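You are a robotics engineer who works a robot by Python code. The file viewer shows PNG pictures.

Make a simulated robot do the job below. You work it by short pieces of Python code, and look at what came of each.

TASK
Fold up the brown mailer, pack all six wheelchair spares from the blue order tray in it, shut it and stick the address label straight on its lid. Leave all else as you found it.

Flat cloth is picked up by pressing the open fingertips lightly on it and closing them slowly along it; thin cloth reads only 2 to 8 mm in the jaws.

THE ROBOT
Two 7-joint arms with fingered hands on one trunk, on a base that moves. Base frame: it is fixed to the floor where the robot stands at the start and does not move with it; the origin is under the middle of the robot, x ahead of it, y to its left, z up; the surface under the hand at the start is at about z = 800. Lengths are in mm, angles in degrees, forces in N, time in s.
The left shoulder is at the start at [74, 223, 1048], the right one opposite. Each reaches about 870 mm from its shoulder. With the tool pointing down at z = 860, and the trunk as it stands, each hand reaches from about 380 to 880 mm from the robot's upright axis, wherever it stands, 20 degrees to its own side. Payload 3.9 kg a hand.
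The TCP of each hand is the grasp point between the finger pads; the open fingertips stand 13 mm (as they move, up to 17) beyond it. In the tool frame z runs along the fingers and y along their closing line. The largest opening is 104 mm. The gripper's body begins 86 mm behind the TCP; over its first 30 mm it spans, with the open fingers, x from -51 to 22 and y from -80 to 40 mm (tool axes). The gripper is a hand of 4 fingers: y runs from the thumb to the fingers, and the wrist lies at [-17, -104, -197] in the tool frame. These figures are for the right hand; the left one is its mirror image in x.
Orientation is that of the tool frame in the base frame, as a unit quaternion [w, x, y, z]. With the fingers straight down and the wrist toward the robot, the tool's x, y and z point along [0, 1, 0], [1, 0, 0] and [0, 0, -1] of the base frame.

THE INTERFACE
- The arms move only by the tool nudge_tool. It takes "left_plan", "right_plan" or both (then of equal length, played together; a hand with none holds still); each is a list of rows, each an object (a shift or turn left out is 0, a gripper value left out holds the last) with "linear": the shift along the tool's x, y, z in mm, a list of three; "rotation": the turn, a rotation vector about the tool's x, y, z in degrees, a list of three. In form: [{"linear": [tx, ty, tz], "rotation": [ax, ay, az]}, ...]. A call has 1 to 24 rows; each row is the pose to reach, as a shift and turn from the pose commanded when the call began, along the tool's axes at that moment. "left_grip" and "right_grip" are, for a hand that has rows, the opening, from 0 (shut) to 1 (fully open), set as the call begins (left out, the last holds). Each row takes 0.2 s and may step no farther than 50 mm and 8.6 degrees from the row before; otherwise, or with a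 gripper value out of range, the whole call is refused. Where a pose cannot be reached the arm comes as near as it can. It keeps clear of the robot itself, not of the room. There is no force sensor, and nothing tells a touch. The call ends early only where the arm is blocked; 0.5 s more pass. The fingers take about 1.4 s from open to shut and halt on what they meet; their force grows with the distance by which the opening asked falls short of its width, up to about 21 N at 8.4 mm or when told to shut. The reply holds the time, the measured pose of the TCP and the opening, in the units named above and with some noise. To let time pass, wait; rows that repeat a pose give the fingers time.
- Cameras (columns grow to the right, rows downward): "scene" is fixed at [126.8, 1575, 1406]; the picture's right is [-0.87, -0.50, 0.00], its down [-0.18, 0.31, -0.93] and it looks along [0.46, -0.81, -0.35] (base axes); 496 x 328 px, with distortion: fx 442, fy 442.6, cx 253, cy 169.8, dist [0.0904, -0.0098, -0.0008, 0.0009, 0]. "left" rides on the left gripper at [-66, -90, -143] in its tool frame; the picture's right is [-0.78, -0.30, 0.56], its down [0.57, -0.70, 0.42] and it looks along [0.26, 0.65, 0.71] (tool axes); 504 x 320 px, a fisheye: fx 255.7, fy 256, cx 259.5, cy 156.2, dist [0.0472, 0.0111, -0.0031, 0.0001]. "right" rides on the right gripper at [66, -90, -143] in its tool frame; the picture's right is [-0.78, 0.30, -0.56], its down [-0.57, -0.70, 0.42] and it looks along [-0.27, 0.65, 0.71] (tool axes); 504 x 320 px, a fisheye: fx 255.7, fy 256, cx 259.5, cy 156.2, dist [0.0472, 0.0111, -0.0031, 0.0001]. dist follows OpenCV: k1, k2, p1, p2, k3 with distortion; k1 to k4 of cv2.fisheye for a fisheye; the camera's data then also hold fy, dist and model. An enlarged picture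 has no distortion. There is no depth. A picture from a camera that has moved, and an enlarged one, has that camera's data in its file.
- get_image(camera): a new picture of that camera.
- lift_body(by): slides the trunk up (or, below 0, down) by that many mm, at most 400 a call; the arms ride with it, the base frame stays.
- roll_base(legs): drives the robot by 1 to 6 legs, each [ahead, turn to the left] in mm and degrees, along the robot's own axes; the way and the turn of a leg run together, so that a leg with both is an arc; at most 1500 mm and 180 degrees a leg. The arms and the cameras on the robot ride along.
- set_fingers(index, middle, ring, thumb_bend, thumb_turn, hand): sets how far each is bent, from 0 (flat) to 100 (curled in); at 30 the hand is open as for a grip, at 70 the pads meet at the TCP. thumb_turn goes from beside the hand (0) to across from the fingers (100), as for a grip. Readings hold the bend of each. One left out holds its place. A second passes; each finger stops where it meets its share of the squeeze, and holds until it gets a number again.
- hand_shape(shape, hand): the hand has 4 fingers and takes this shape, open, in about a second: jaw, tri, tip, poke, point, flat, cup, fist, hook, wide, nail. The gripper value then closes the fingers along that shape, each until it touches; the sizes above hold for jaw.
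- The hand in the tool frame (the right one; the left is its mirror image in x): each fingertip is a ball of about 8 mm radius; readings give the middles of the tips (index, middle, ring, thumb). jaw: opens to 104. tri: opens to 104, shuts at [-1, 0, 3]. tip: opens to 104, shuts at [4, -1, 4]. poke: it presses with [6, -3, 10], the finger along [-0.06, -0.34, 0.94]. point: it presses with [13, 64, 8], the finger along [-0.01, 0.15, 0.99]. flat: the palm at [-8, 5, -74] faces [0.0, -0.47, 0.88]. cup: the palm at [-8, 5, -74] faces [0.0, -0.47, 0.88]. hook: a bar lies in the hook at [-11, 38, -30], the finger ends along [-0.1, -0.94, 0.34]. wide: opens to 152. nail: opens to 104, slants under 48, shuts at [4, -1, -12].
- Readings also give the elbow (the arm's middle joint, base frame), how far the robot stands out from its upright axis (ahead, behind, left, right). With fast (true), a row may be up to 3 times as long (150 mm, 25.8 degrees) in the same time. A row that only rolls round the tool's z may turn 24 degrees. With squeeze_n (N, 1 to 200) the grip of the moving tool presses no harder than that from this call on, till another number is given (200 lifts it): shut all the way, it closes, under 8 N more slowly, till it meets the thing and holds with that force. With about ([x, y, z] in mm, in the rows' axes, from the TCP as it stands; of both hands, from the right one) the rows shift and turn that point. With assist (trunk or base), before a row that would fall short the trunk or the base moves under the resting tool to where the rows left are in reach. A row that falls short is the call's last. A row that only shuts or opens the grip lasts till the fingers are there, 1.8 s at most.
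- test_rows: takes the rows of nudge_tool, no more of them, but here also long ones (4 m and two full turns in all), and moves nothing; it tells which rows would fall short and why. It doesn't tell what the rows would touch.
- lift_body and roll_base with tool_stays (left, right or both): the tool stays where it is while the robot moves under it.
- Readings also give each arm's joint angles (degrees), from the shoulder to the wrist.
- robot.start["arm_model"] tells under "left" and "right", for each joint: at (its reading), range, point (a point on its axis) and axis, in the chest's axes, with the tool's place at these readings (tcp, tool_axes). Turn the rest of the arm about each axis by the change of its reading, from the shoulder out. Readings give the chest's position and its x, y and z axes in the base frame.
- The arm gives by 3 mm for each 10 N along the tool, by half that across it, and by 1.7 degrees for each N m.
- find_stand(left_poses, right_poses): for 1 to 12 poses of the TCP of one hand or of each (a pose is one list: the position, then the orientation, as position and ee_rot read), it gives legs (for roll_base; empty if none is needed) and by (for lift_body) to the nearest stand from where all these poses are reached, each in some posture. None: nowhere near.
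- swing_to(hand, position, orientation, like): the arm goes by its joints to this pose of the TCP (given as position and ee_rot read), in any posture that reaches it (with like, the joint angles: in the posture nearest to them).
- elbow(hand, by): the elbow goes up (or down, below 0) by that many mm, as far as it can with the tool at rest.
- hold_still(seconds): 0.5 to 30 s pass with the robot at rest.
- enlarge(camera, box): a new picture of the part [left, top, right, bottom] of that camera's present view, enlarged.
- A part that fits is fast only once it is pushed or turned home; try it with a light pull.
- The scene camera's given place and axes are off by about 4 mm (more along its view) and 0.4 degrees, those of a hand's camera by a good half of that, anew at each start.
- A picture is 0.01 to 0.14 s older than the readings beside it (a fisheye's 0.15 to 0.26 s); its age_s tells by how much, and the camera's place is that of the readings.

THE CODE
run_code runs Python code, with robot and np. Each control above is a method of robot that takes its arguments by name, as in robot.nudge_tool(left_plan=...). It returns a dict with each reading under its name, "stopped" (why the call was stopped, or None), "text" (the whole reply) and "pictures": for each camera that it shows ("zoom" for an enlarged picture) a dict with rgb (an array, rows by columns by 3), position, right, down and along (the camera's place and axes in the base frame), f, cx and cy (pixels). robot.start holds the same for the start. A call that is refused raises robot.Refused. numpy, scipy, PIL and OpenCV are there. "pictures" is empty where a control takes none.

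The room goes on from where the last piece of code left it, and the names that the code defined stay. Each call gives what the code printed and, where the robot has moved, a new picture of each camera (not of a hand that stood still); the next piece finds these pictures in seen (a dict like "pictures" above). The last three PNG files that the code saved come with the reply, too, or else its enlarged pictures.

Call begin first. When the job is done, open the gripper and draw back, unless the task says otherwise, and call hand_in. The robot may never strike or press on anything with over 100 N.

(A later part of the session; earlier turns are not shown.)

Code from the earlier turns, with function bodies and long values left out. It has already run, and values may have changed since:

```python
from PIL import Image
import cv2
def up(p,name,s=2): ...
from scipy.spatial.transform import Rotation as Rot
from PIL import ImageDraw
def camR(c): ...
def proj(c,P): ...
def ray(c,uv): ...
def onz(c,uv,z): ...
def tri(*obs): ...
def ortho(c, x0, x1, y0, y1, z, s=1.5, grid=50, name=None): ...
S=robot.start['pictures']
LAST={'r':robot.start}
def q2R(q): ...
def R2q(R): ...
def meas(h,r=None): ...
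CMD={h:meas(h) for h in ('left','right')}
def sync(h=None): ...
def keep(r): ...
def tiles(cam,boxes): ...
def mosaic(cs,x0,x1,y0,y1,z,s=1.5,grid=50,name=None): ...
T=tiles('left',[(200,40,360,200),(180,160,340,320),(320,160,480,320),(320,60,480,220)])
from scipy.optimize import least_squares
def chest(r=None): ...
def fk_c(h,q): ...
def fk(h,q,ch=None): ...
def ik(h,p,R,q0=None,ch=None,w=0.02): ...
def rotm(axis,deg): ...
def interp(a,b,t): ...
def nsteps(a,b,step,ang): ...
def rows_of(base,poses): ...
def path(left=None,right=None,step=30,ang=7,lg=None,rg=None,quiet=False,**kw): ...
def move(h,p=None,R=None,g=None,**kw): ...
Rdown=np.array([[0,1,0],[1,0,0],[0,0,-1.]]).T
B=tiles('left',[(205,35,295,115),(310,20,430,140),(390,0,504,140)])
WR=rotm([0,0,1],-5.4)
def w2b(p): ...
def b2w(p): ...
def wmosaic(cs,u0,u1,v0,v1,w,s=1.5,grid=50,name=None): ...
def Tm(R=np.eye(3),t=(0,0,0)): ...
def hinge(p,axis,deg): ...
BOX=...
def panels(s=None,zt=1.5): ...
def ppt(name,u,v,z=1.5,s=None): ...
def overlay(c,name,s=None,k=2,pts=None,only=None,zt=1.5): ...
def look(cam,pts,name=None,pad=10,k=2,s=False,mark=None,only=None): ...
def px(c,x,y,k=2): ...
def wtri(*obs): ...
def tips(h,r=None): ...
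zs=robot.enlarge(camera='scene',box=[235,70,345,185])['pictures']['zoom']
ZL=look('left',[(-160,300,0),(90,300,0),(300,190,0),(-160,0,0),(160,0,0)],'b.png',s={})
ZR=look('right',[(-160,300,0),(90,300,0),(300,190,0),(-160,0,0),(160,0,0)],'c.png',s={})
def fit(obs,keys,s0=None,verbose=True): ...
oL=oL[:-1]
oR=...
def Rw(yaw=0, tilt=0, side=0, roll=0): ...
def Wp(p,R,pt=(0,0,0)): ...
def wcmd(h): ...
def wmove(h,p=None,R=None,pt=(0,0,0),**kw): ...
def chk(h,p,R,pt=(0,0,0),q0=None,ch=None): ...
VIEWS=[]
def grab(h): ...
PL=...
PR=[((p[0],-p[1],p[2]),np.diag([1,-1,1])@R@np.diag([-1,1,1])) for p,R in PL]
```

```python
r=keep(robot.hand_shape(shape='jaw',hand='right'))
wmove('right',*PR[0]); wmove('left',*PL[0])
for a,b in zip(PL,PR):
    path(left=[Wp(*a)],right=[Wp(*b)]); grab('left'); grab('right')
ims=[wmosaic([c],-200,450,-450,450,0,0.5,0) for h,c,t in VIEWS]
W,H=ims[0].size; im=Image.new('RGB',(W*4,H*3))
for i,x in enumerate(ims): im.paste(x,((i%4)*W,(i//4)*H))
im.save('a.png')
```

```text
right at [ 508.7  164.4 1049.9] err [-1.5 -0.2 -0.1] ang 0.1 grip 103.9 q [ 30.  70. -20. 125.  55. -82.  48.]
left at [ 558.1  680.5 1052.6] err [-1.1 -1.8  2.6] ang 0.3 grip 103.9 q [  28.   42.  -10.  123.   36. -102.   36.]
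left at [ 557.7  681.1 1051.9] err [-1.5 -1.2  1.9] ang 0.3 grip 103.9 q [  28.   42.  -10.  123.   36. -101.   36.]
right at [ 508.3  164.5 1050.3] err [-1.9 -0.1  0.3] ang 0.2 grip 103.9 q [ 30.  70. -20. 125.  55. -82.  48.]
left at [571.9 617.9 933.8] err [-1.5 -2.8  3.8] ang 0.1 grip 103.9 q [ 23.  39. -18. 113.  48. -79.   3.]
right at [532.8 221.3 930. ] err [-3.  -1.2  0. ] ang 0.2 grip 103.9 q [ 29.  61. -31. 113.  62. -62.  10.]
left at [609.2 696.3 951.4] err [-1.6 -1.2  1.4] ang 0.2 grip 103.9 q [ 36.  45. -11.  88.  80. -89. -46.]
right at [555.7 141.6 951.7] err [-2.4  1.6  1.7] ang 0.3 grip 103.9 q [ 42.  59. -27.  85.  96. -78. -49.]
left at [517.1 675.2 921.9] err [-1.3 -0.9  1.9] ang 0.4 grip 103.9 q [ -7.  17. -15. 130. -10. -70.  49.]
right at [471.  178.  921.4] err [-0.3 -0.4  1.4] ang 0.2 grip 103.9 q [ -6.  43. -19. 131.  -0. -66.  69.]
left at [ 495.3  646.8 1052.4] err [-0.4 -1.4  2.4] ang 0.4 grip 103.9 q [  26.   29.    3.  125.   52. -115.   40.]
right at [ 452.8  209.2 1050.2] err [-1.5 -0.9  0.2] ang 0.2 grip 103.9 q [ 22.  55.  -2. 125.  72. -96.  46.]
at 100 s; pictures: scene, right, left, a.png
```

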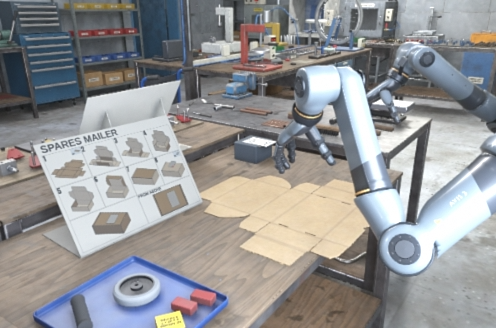

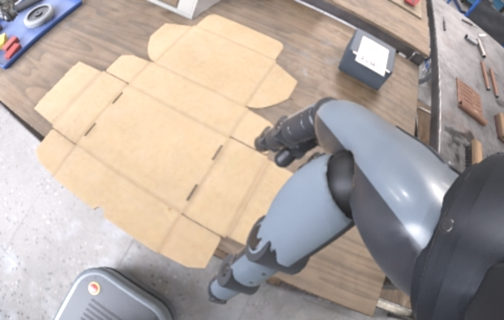

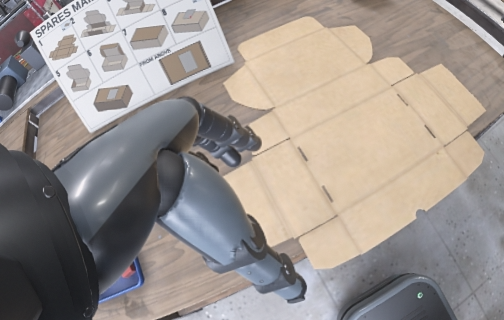

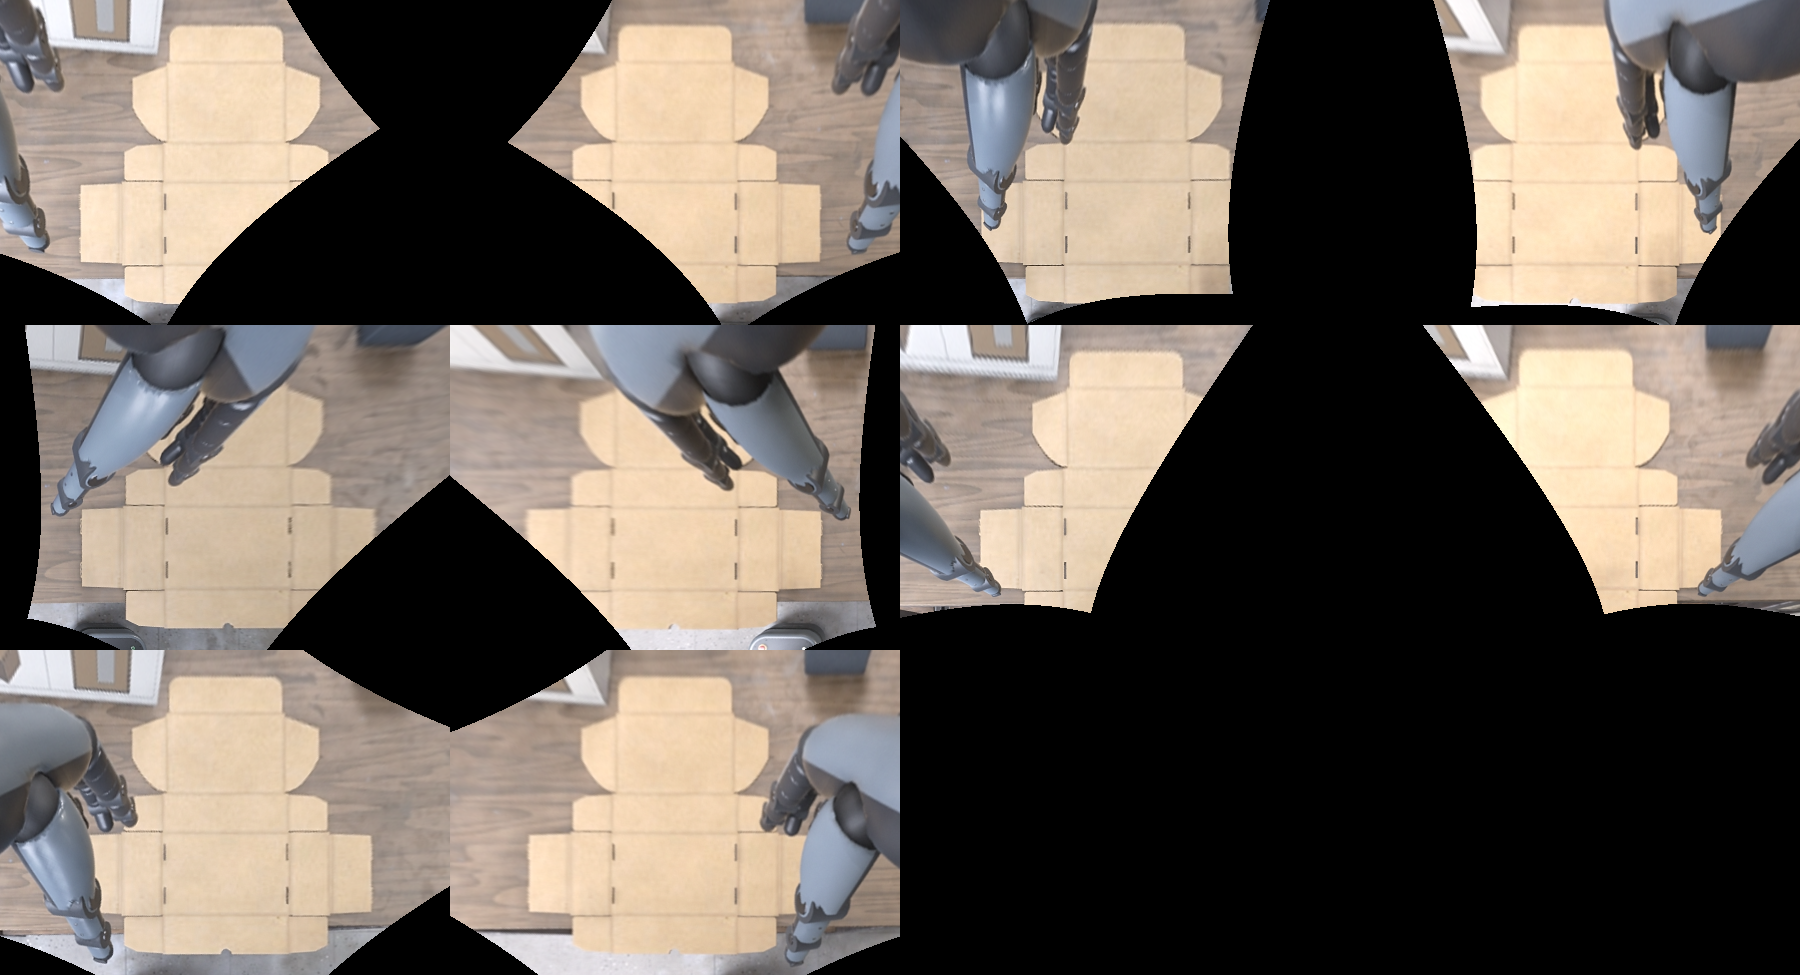

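```python
FE=[]
for g in (1,-1):
    FE+=[(u,g*v) for u,v in [(-77,290),(77,290),(-142,202.5),(142,202.5),(288.5,186),(230,186),(319,117.5),(161,122),(83,126),(-83,126),(60,121.5),(27,121.5),(-27,121.5),(-60,121.5),(-84,205),(84,205),(385,105),(-154.5,177),(154.5,177)]]
FE.append((-155,0))
def patch(c,u,v,hw,s=2,w=3):
    a=np.arange(-hw*s,hw*s+1)/s; P=np.stack([np.repeat((u+a)[:,None],len(a),1),np.repeat((v+a)[None],len(a),0),np.full((len(a),len(a)),float(w))],-1)
    uv=proj(c,w2b(P)).astype(np.float32); H,W=c['rgb'].shape[:2]
    if uv[...,0].min()<1 or uv[...,1].min()<1 or uv[...,0].max()>W-2 or uv[...,1].max()>H-2: return None
    return cv2.remap(c['rgb'][...,0].astype(np.float32),uv[...,0],uv[...,1],cv2.INTER_CUBIC)
sc=robot.get_image(camera='scene')['pictures']['scene']
ALLV=[(h,c) for h,c,t in VIEWS]+[('scene',S['scene']),('left',S['left']),('right',S['right'])]
OBS=[]
for j,(u,v) in enumerate(FE):
    t=None
    for c in (B[1],B[2],T[3],T[2]):
        t=patch(c,u,v,12)
        if t is not None: break
    if t is None: print('no template',u,v); continue
    t=cv2.GaussianBlur(t,(0,0),1.8)
    for i,(h,c) in enumerate(ALLV):
        p=patch(c,u,v,22)
        if p is None: continue
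        m=cv2.matchTemplate(p,t,cv2.TM_CCOEFF_NORMED); a,b=np.unravel_index(m.argmax(),m.shape)
        if m[a,b]<0.88 or min(a,b)<1 or max(a,b)>=m.shape[0]-1: continue
        da=.5*(m[a-1,b]-m[a+1,b])/(m[a-1,b]-2*m[a,b]+m[a+1,b]); db=.5*(m[a,b-1]-m[a,b+1])/(m[a,b-1]-2*m[a,b]+m[a,b+1])
        P=w2b([u+(a+da-20)/2,v+(b+db-20)/2,3]); d=P-c['position']; d=np.linalg.solve(camR(c).T,d); OBS.append((i,j,d/np.linalg.norm(d)))
print(len(OBS),np.bincount([o[0] for o in OBS]))
oi=np.array([o[0] for o in OBS]); oj=np.array([o[1] for o in OBS]); od=np.array([o[2] for o in OBS])
CI={'left':0,'right':1,'scene':2}; ci=np.array([CI[h] for h,c in ALLV]); CP=np.array([c['position'] for h,c in ALLV],float); CR=np.array([camR(c).T for h,c in ALLV])
nv=len(ALLV); nf=len(FE); P0=w2b(np.c_[np.array(FE),np.full(nf,3.)])
def res(x,full=False):
    m=x[:18].reshape(3,6); P=P0+x[18:18+3*nf].reshape(nf,3); e=x[18+3*nf:].reshape(nv,6)
    mm=m[ci]+e; Rc=CR@Rot.from_rotvec(np.radians(mm[:,3:])).as_matrix(); Pc=CP+np.einsum('nij,nj->ni',CR,mm[:,:3])
    d=np.einsum('nij,nj->ni',Rc[oi],od); q=P[oj]-Pc[oi]; r_=q-d*np.sum(q*d,1)[:,None]
    if full: return r_,P
    sg=np.array([[2,2,2.5,.25,.25,.25]]*2+[[3,3,5,.4,.4,.4]]); se=np.tile([.4,.4,.4,.06,.06,.06],(nv,1)); se[-2:]*=4
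    return np.r_[(r_/np.where(ci[oi]==2,1.5,.7)[:,None]).ravel(),(m/sg).ravel(),(e/se).ravel(),x[18:18+3*nf]/30]
sol=least_squares(res,np.zeros(18+3*nf+6*nv),loss='soft_l1'); r_,P=res(sol.x,True)
np.set_printoptions(precision=2); print(sol.x[:18].reshape(3,6),'rms',np.sqrt((r_**2).sum(1).mean())); print(sol.x[18+3*nf:].reshape(nv,6)); np.set_printoptions(precision=1)
for j in range(nf): print(FE[j],(oj==j).sum(),b2w(P[j]))
```

```text
291 [22 24 23 23 26 21 18 18 35 32 16 23 10]
[[ 0.99  0.29  0.07  0.1   0.1  -0.03]
 [ 2.31  0.25 -0.97 -0.02 -0.12 -0.25]
 [ 0.78 -1.74 10.24 -0.08  0.37 -0.01]] rms 0.7845496252005345
[[ 0.01  0.05  0.08 -0.03 -0.01 -0.  ]
 [ 0.33  0.37  0.04 -0.02  0.04 -0.05]
 [-0.15  0.9  -0.56 -0.03 -0.02  0.02]
 [-0.3   0.1  -0.28 -0.03 -0.03  0.01]
 [ 0.11 -0.04 -0.1  -0.    0.03 -0.  ]
 [-0.11  0.04  0.15 -0.03 -0.03 -0.01]
 [ 0.   -0.28  0.04  0.03 -0.01 -0.03]
 [-0.09 -0.37 -0.19  0.06 -0.04  0.  ]
 [ 0.05 -0.2   0.5   0.03  0.01  0.  ]
 [ 0.34 -0.1   0.2   0.02  0.12  0.03]
 [ 0.01 -0.03  0.03 -0.    0.01 -0.  ]
 [ 0.21  0.71  0.01  0.02  0.02  0.03]
 [-0.3  -0.5   0.36 -0.02 -0.07  0.01]]
(-77, 290) 5 [-73.9 287.    2.2]
(77, 290) 5 [ 79.4 286.7   2.9]
(-142, 202.5) 4 [-138.5  200.     2.2]
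(142, 202.5) 7 [144.  199.2   2.9]
(288.5, 186) 6 [290.  182.8   3.2]
(230, 186) 9 [230.8 182.6   3.2]
(319, 117.5) 7 [320.6 114.1   2.9]
(161, 122) 8 [163.3 118.9   2.2]
(83, 126) 7 [ 85.4 123.1   2.4]
(-83, 126) 7 [-80.7 123.2   2.2]
(60, 121.5) 7 [ 61.4 118.4   2.9]
(27, 121.5) 7 [ 29.2 118.3   2.5]
(-27, 121.5) 8 [-25.  118.5   2.8]
(-60, 121.5) 9 [-57.6 118.5   2.6]
(-84, 205) 7 [-81.8 202.    2.9]
(84, 205) 7 [ 86.3 202.    2.6]
(385, 105) 8 [386.7 101.2   2.6]
(-154.5, 177) 4 [-149.6  177.     6.9]
(154.5, 177) 10 [157.3 172.9   2.3]
(-77, -290) 5 [ -77.5 -291.8    2.6]
(77, -290) 7 [  77.3 -291.8    2.9]
(-142, -202.5) 4 [-140.  -205.1    2.4]
(142, -202.5) 8 [ 143.6 -205.4    2.9]
(288.5, -186) 8 [ 289.7 -189.2    3.1]
(230, -186) 9 [ 231.3 -189.3    3. ]
(319, -117.5) 9 [ 320.7 -121.4    2.5]
(161, -122) 10 [ 162.9 -125.     2.2]
(83, -126) 9 [  85.1 -129.1    2.1]
(-83, -126) 9 [ -81.3 -128.9    2.3]
(60, -121.5) 9 [  61.4 -124.6    3. ]
(27, -121.5) 9 [  28.8 -124.5    2.5]
(-27, -121.5) 9 [ -25.7 -124.5    2.9]
(-60, -121.5) 9 [ -58.1 -124.4    2.6]
(-84, -205) 7 [ -82.7 -208.     2.5]
(84, -205) 8 [  85.6 -207.9    2.6]
(385, -105) 9 [ 386.2 -108.4    3. ]
(-154.5, -177) 5 [-152.1 -181.5    1.8]
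(154.5, -177) 11 [ 155.9 -179.3    3.4]
(-155, 0) 5 [-152.3   -2.9    2.9]
at 100 s; pictures: none, as the robot has not moved
```

```python
MC=sol.x[:18].reshape(3,6).copy()
def fixcam(h,c):
    if c.get('fixed'): return c
    m=MC[CI[h]]; R=camR(c).T; d=dict(c); d['position']=np.array(c['position'])+R@m[:3]; R2=R@Rot.from_rotvec(np.radians(m[3:])).as_matrix()
    d['right'],d['down'],d['along']=R2[:,0],R2[:,1],R2[:,2]; d['fixed']=True; return d
WO=w2b([1.7,-3.0,-0.3]); WR=rotm([0,0,1],-5.5)
def look(cam,pts,name=None,pad=8,k=2,s=False,mark=None,only=None):
    c=robot.get_image(camera=cam)['pictures'][cam]; uv=proj(c,w2b(np.array(pts,float))); H,W=c['rgb'].shape[:2]
    a=uv.min(0)-pad; b=uv.max(0)+pad
    box=[int(max(0,a[0])),int(max(0,a[1])),int(min(W,b[0])),int(min(H,b[1]))]
    if box[2]-box[0]<8 or box[3]-box[1]<8: print('not in view',cam,box); return None
    z=fixcam(cam,robot.enlarge(camera=cam,box=box)['pictures']['zoom'])
    if name: overlay(z,name,s,k,mark,only)
    return z
def around(p,d=40): return [np.array(p)+d*np.array(e) for e in [(1,0,0),(-1,0,0),(0,1,0),(0,-1,0),(0,0,1),(0,0,-1)]]
sync()
keep(robot.hand_shape(shape='nail',hand='left'))
chk('left',(40,120,150),Rw(0)); chk('right',(0,-150,120),Rw(75,45))
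wmove('left',(40,120,150),Rw(0),g=0.3)
wmove('right',(-10,-170,130),Rw(70,40))
print(LAST['r']['left_fingertips'],LAST['r']['left_bend'])
z=look('right',around((40,120,170),60),'a.png',mark=tips('left'))
z=look('scene',around((40,120,170),60),'b.png',mark=tips('left'))
```

```text
left [ 40 120 150] q [ 35.  25. -31. 103.  16. -89.  44.] err 0.0 0.0 elbow [-320.  321.  197.]
right [   0 -150  120] q [ 21.  20.  11.  86.  96. -84. -69.] err 0.0 0.0 elbow [-386. -303.  156.]
left at [604.1 533.2 948.8] err [-3.2 -0.9 -0.9] ang 0.4 grip 30.9 q [ 39.  32. -38. 105.  23. -87.  51.]
right at [529.  250.6 930.6] err [-0.8  0.4  0.9] ang 0.6 grip 103.9 q [ 15.  32.   3.  95. 101. -72. -64.]
[[-9.0, 23.1, -10.4], [10.6, -3.1, -45.9], [30.4, -7.1, -53.9], [-1.3, -24.9, -13.3]] [70.0, 93.0, 95.0, 50.0, 100.0]
at 106 s; pictures: scene, right, left, a.png, b.png
```

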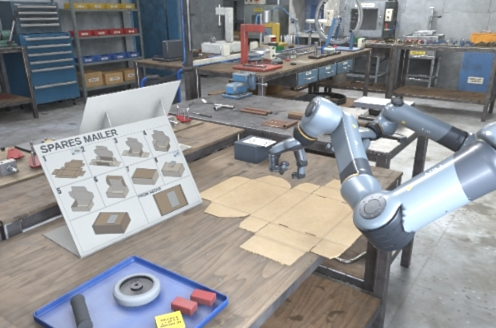

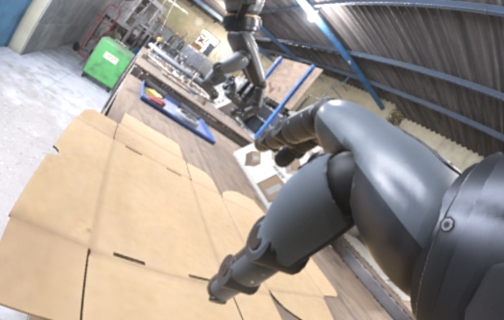

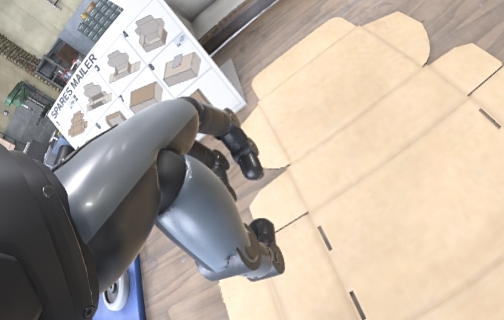

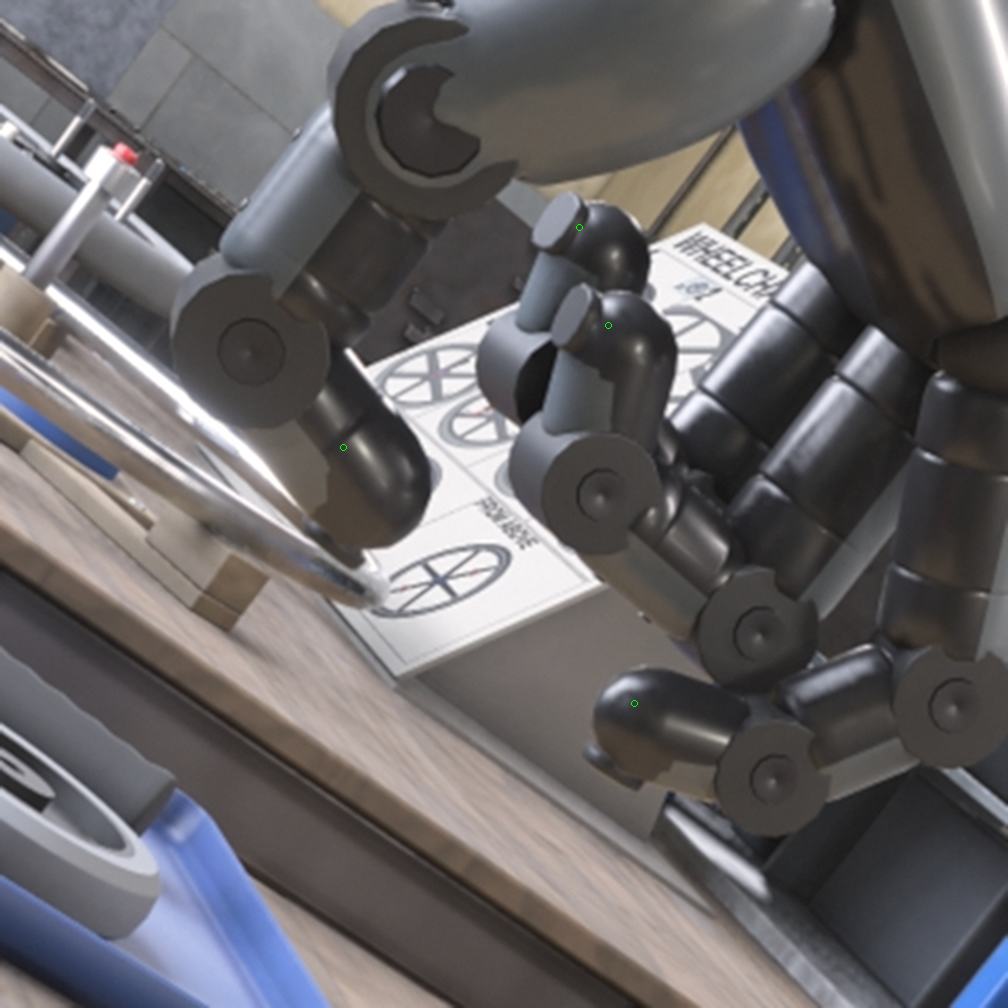

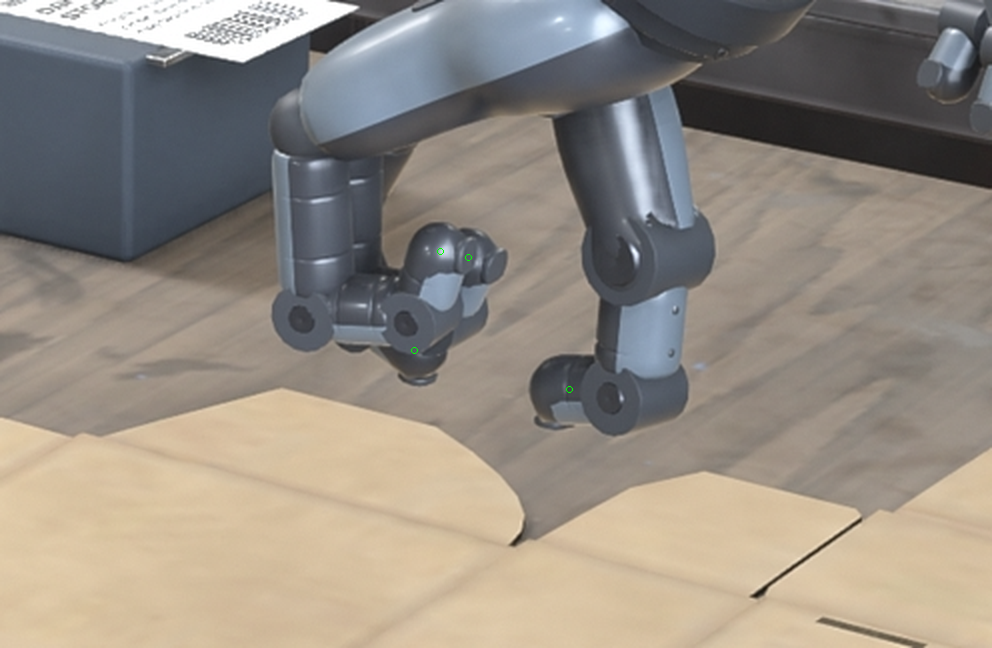

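```python
def fine(h,p=None,R=None,pt=(0,0,0),**kw):
    if p is not None or R is not None: wmove(h,p,R,pt,quiet=True,**kw)
    tgt=CMD[h]; keep(robot.hold_still(seconds=0.5)); sync(h); return move(h,*tgt)
wmove('right',(-120,-260,150),Rw(30,28))
keep(robot.hand_shape(shape='flat',hand='right')); keep(robot.hand_shape(shape='jaw',hand='left'))
MID=np.array([-11,105.6,-19.]); RF=Rw(25,28)
q=chk('left',(25,45,12),Rw(-80))
q=None
for p in [(-190,-70,100),(-190,-70,-16),(-135,-70,-16),(-120,-70,40),(-50,-70,50)]: q=chk('right',p,RF,MID,q)
wmove('left',(25,60,100),Rw(-80),g=1)
wmove('right',(-195,-70,100),RF,MID)
print(tips('right'),tips('left'))
```

```text
right at [411.9 170.8 948.3] err [ 0.3 -0.4 -1.4] ang 0.6 grip 103.9 q [-22.  33.  11. 139.  59. -51. -19.]
left [25 45 12] q [ 41.  20. -33.  75.  65. -72. -46.] err 0.0 0.0 elbow [-298.  296.  208.]
right [-190  -70  100] q [-55.  22. -34. 142.  -4. -19.  -5.] err 0.0 0.0 elbow [-761. -269.  230.]
right [-190  -70  -16] q [-48.  19. -32. 120.   1.  -5.  -8.] err 0.0 0.0 elbow [-734. -263.  197.]
right [-135  -70  -16] q [-38.  17. -30. 116.   3. -10.  -6.] err 0.0 0.0 elbow [-693. -264.  164.]
right [-120  -70   40] q [-38.  18. -30. 126.   2. -19.  -4.] err 0.0 0.0 elbow [-693. -269.  165.]
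right [-50 -70  50] q [-25.  17. -27. 121.   5. -26.  -1.] err 0.0 0.0 elbow [-628. -272.  132.]
left at [582.1 475.5 899.1] err [-4.5 -0.3 -0.6] ang 0.5 grip 101.6 q [ 47.  33. -38.  87.  77. -73. -36.]
right at [271.5 349.3 832.9] err [-0.5 -0.4 -0.4] ang 0.3 grip 95.9 q [-54.  29. -35. 139. -22. -14.  17.]
[[-217.8  -49.9   99.7]
 [-195.3  -71.3  100.4]
 [-192.9  -99.6  100. ]
 [-269.4  -47.6  101.5]] [[ 19.2  -1.   96.5]
 [ 41.7   1.6  93.9]
 [ 65.8   5.4  97.5]
 [  9.8 118.1  97.3]]
at 115 s; pictures: scene, right, left
```

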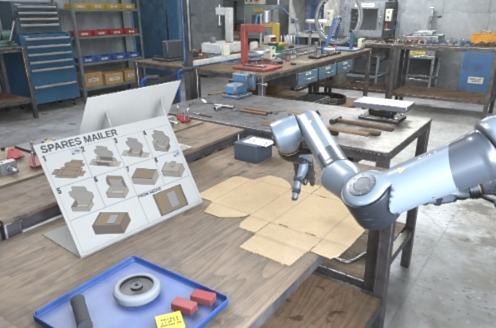

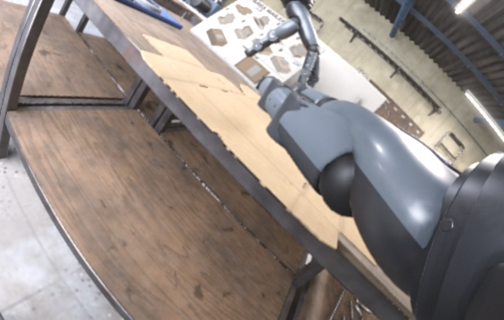

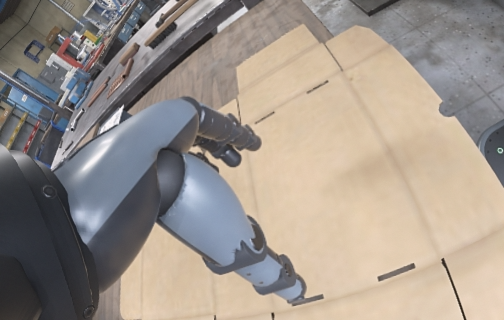

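```python
wmove('right',(-195,-70,-16),RF,MID); fine('right')
fine('left',(25,45,25),Rw(-80))
for w in (17,14,12,10.5):
    wmove('left',(25,45,w)); print(b2w(meas('left')[0]),tips('left')[:,2],LAST['r']['left_fingertips'])
wmove('right',(-136,-70,-16),RF,MID,step=15); print(tips('right'))
```

```text
right at [273.3 351.5 715.9] err [ 1.3  1.8 -1.4] ang 0.5 grip 95.9 q [-48.  19. -32. 115. -20.   1.  14.]
right at [273.  349.  718.9] err [ 1.  -0.7  1.6] ang 0.3 grip 95.9 q [-48.  20. -32. 116. -20.  -0.  14.]
left at [584.6 461.7 824.1] err [-0.6  0.8 -0.6] ang 0.3 grip 101.6 q [ 45.  28. -42.  78.  74. -67. -42.]
left at [585.  462.6 816. ] err [-0.2  1.7 -0.7] ang 0.4 grip 101.6 q [ 45.  27. -43.  77.  74. -66. -43.]
[24.6 46.7 16.3] [13.4 10.9 14.6 15.2] [[-11.5, 58.7, 2.6], [11.2, 60.0, 5.0], [35.5, 60.4, 1.3], [-0.1, -60.3, 1.5]]
left at [584.8 460.7 814.7] err [-0.4 -0.2  1. ] ang 0.3 grip 101.4 q [ 45.  27. -42.  77.  74. -66. -43.]
[24.6 44.8 15. ] [12.6 11.2 14.  13.3] [[-11.5, 58.7, 2.6], [11.1, 58.9, 4.1], [35.5, 60.4, 1.3], [-0.1, -60.3, 1.5]]
left at [584.8 461.  814.3] err [-0.4  0.1  2.6] ang 0.4 grip 101.3 q [ 45.  27. -42.  77.  74. -65. -43.]
[24.6 45.1 14.6] [12.3 10.7 13.7 12.7] [[-11.5, 58.7, 2.6], [10.6, 60.1, 4.3], [35.5, 60.4, 1.3], [-0.1, -60.3, 1.5]]
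left at [584.4 462.  814.7] err [-0.8  1.1  4.5] ang 0.5 grip 101.0 q [ 44.  27. -42.  77.  74. -65. -44.]
[24.1 46.1 15. ] [12.8 12.3 14.3 13. ] [[-11.5, 58.7, 2.6], [10.9, 60.2, 3.2], [35.5, 60.4, 1.3], [-0.1, -60.3, 1.5]]
right at [329.8 343.3 719.3] err [-1.  -0.7  2. ] ang 0.3 grip 95.9 q [-36.  21. -32. 113. -16.  -7.  17.]
[[-158.6  -50.4  -14.3]
 [-136.1  -71.8  -13.9]
 [-133.7 -100.   -14.4]
 [-210.2  -48.2  -12. ]]
at 122 s; pictures: scene, right, left
```

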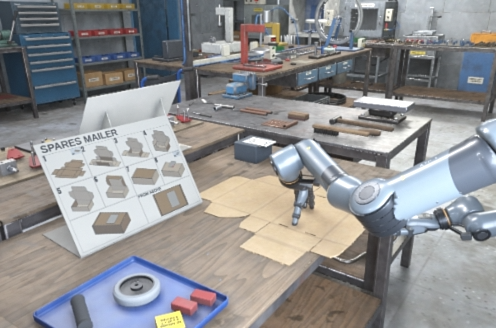

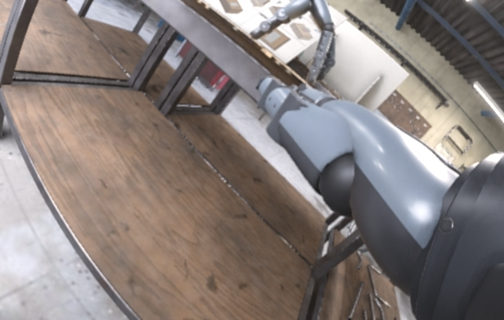

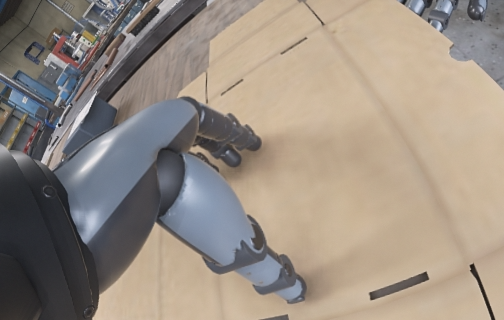

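```python
def fpt(th,r=55,off=11,v=-70,u0=-82):
    t=np.radians(th); return np.array([u0-r*np.cos(t)-off*np.sin(t),v,1.5+r*np.sin(t)-off*np.cos(t)])
path(right=[Wp(fpt(t),RF,MID) for t in range(0,96,5)],step=10)
print(tips('right'))
z1=look('scene',[(-170,210,0),(-60,210,90),(-170,-210,0),(-60,-210,90),(90,300,0)],'a.png',s={'f':95})
path(right=[Wp(fpt(t),RF,MID) for t in range(90,19,-10)],step=10)
keep(robot.hold_still(seconds=2))
z2=look('scene',[(-170,210,0),(-60,210,90),(-170,-210,0),(-60,-210,90),(90,300,0)],'b.png',s={'f':60})
z3=look('left',[(-170,100,0),(-60,100,90),(-170,-210,0),(-60,-210,90),(0,0,0)],'c.png',s={'f':60})
```

```text
right at [373.5 338.1 790.4] err [-4.9 -1.3 -0.2] ang 0.4 grip 95.9 q [-29.  27. -33. 124. -12. -21.  21.]
[[-114.2  -51.4   56.5]
 [ -91.9  -70.9   58. ]
 [ -89.6 -101.1   56.5]
 [-165.8  -48.8   58.8]]
right at [328.6 343.2 745.2] err [-0.7 -1.   1.9] ang 0.5 grip 95.9 q [-38.  23. -33. 118. -17. -10.  18.]
at 133 s; pictures: scene, right, a.png, b.png, c.png
```

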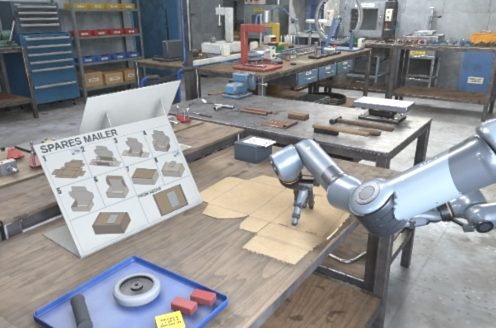

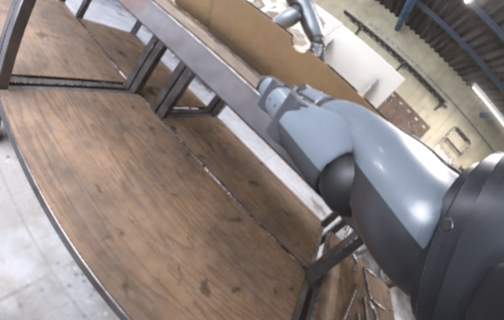

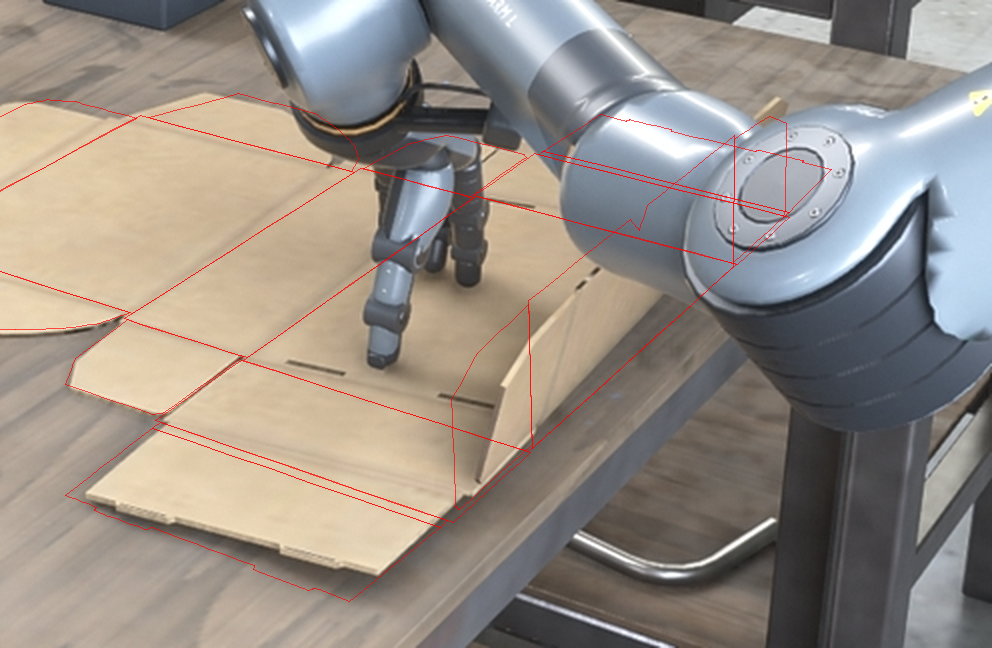

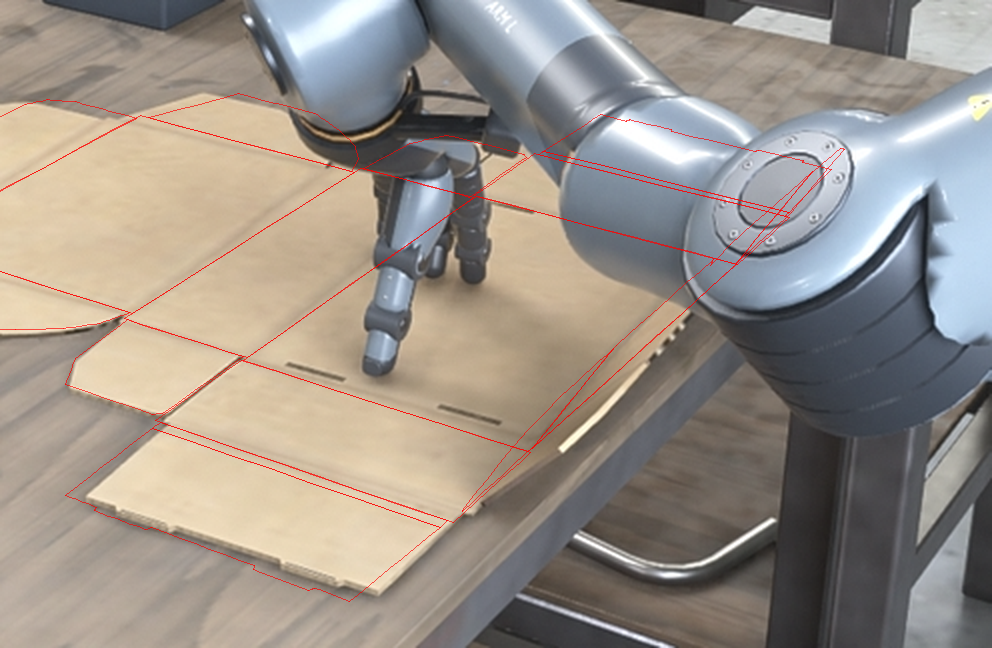

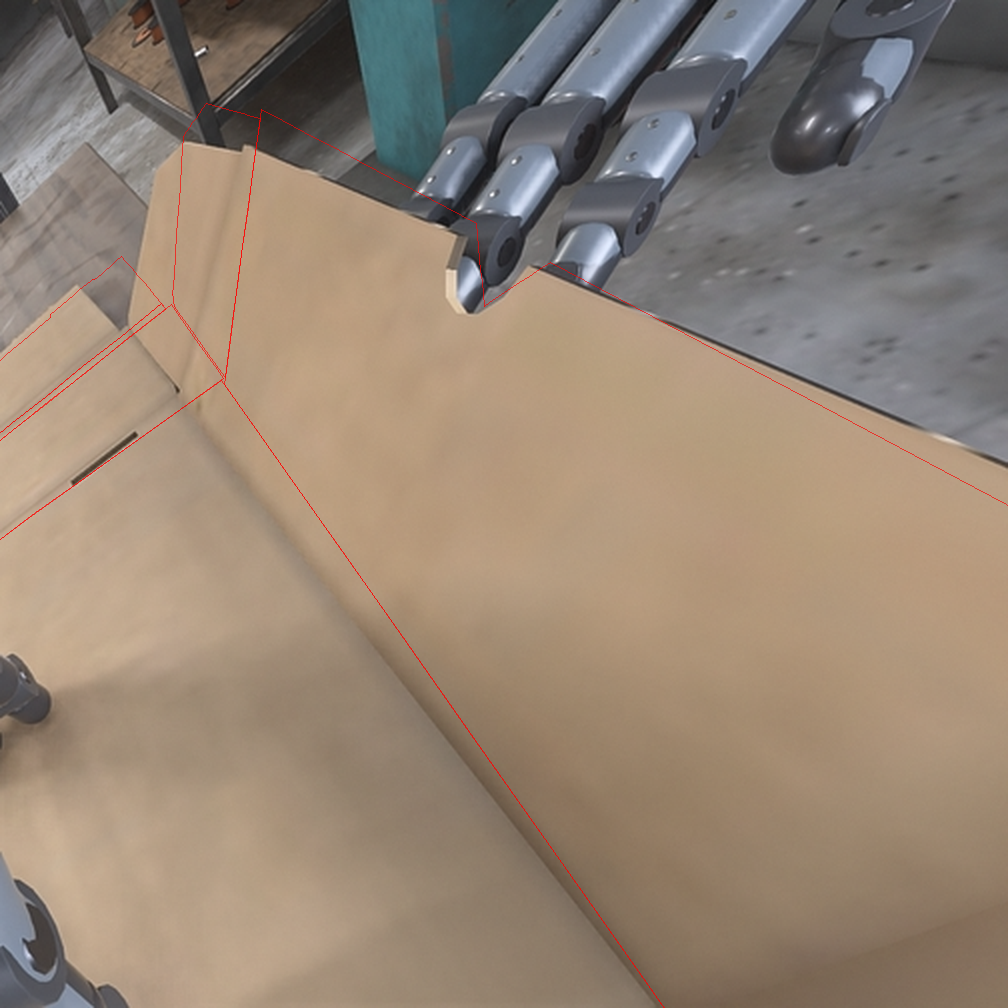

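```python
print(b2w(meas('left')[0]),tips('left'))
o=[(z2,378,590,'il',-77,290,3),(z2,87,495,'il',77,290,3),(z2,66,384,'ebl',142,202.5,3),(z2,232,95,'dr',288.5,-186,3),(z2,500,421,'base',-60,121.5,3),(z2,287,364,'base',60,121.5,3),(z2,533,210,'base',27,-121.5,3),
(z3,78,287,'ir',-77,-290,3),(z3,136,434,'base',-60,-121.5,3),(z3,72,484,'base',-27,-121.5,3),(z3,245,147,'f',-160,-125,3),(z3,533,268,'f',-160,11,3),(z3,455,235,'f',-160,-11,3)]
st=fit(o,['u','v','yaw','w','pitch','f','sl','sr'],{'f':50})
st=fit(o,['u','v','yaw','f'],{'f':50})
overlay(z2,'a.png',st); overlay(z3,'b.png',st)
o=[(z1,381,571,'il',-77,290,3),(z1,87,491,'il',77,290,3),(z1,66,384,'ebl',142,202.5,3),(z1,228,95,'dr',288.5,-186,3),(z1,440,395,'base',-27,121.5,3),(z1,289,362,'base',60,121.5,3),(z1,533,206,'base',27,-121.5,3),(z1,503,385,'efl',-142,202.5,1.5),(z1,478,480,'efl',-88,202.5,1.5)]
s1=fit(o,['u','v','yaw','w','pitch','f','b'],{'f':80}); overlay(z1,'c.png',s1)
```

```text
[25.8 46.  15.5] [[ 24.7 -14.6  13.9]
 [ 47.3 -11.1  12.8]
 [ 71.4  -7.1  15.4]
 [ 15.7 105.   13.7]]
{'u': 10.7, 'v': -14.8, 'yaw': 2.4, 'w': -4.0, 'pitch': 0.8, 'f': 44.3, 'sl': -0.6, 'sr': -0.7} res [2.1 2.  3.3 9.7 1.2 2.4 4.5 5.  1.4 2.3 2.1 3.4 2.3]
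{'u': 8.2, 'v': -8.0, 'yaw': 2.7, 'f': 47.9} res [ 1.4  3.2  2.1 13.5  0.7  2.6  3.1  6.2  2.   2.6  2.4  1.1  0.6]
{'u': 11.7, 'v': -18.2, 'yaw': 2.3, 'w': -2.2, 'pitch': 3.6, 'f': 73.9, 'b': 3.3} res [3.1 1.3 4.5 5.5 1.2 1.9 5.4 0.4 1.9]
at 133 s; pictures: a.png, b.png, c.png
```

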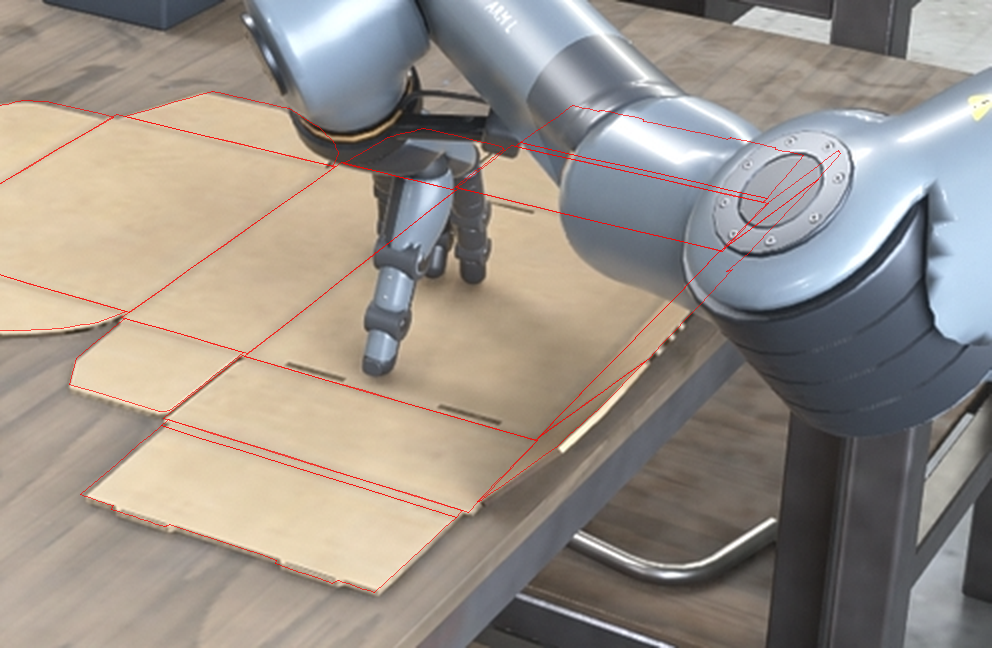

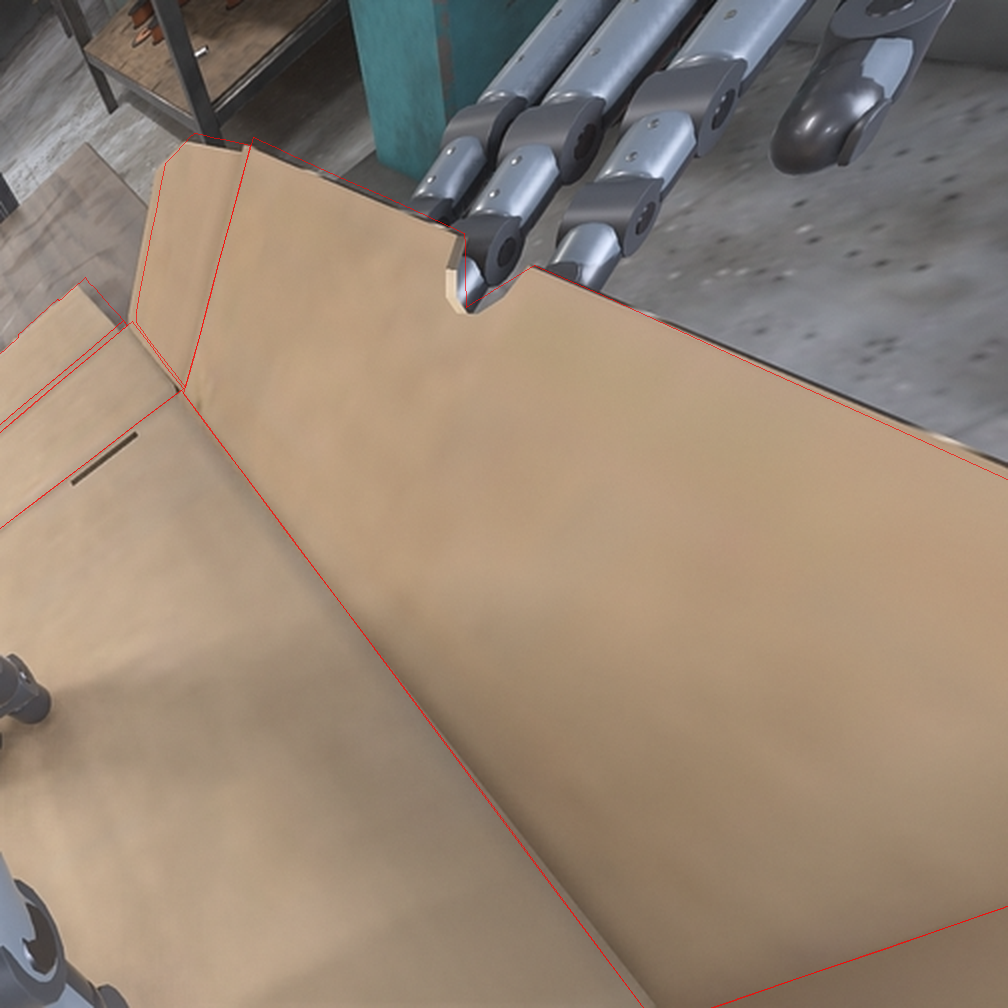

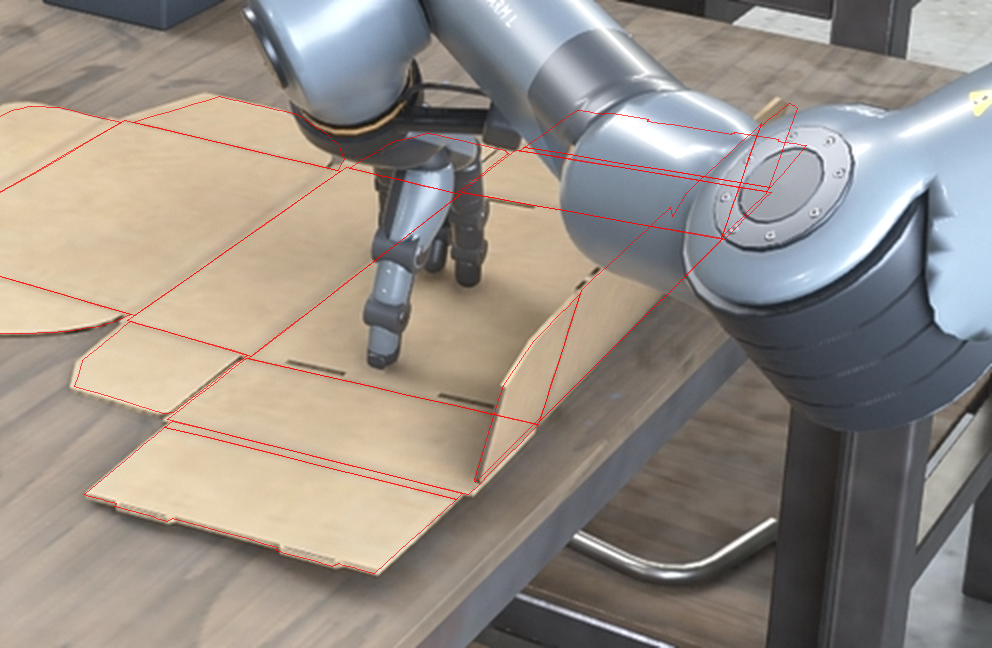

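```python
TO,TR=WO.copy(),WR.copy()
def shift_frame(s):
    global WO,WR
    WO=w2b([s.get('u',0),s.get('v',0),0]); WR=WR@rotm([0,0,1],s.get('yaw',0))
    out={k:v for k,v in s.items() if k not in('u','v','yaw','w','pitch','roll')}
    print('box in table frame',(WO-TO)@TR,'yaw %.1f'%np.degrees(np.arctan2((TR.T@WR)[1,0],(TR.T@WR)[0,0]))); return out
st=shift_frame({'u':8.2,'v':-8,'yaw':2.7,'f':47})
RF=Rw(17,28)
wmove('right',(-160,-25,25),RF,MID)
wmove('left',wcmd('left')[0]+[0,0,20]); fine('left',(8,25,28),Rw(-85))
wmove('left',(8,25,7),step=8); print(tips('left'),LAST['r']['left_bend'])
path(right=[Wp(fpt(t,64-(t-30)*0.12,10,-20),RF,MID) for t in range(30,121,6)],step=10)
print(tips('right'))
FV=[(-170,210,0),(-60,210,90),(-170,-210,0),(-60,-210,90),(90,300,0)]
z1=look('scene',FV,'a.png',s={'f':120})
path(right=[Wp(fpt(t,55,10,-20),RF,MID) for t in range(115,44,-10)],step=10)
keep(robot.hold_still(seconds=2))
z2=look('scene',FV,'b.png',s={'f':90})
z3=look('left',[(-100,0,0),(-60,0,90),(-170,-210,0),(-60,-210,90),(0,0,0)],'c.png',s={'f':90})
```

```text
box in table frame [ 8.2 -8.   0. ] yaw 2.7
right at [316.  381.2 760. ] err [-1.9 -1.3  1.7] ang 0.3 grip 95.9 q [-46.   9. -36. 120. -27. -12.  13.]
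left at [584.9 462.  828.9] err [-0.3  1.1 -1.3] ang 0.1 grip 100.6 q [ 46.  29. -43.  78.  75. -66. -41.]
left at [573.4 434.3 827.1] err [ 0.8  0.  -0.6] ang 0.4 grip 101.2 q [ 46.  26. -44.  78.  74. -66. -41.]
left at [571.6 435.  812.9] err [-1.   0.7  6.2] ang 1.4 grip 100.7 q [ 46.  26. -44.  77.  74. -64. -44.]
[[  0.1 -34.5  11.8]
 [ 22.7 -32.6  10.6]
 [ 47.3 -31.6  13.5]
 [  2.5  85.3  11.2]] [32.0, 30.0, 30.0, 30.0, 98.0]
right at [412.9 383.6 789.2] err [-1.1  0.8  3.3] ang 0.3 grip 95.9 q [-25.  13. -36. 116. -26. -25.  25.]
[[ -84.4    4.1   56. ]
 [ -64.   -19.1   59. ]
 [ -66.7  -48.5   56.2]
 [-135.1   13.6   57.8]]
right at [348.2 386.7 768.2] err [-2.   0.7  1.5] ang 0.3 grip 95.9 q [-38.  11. -36. 118. -33. -16.  24.]
at 147 s; pictures: scene, right, left, a.png, b.png, c.png
```

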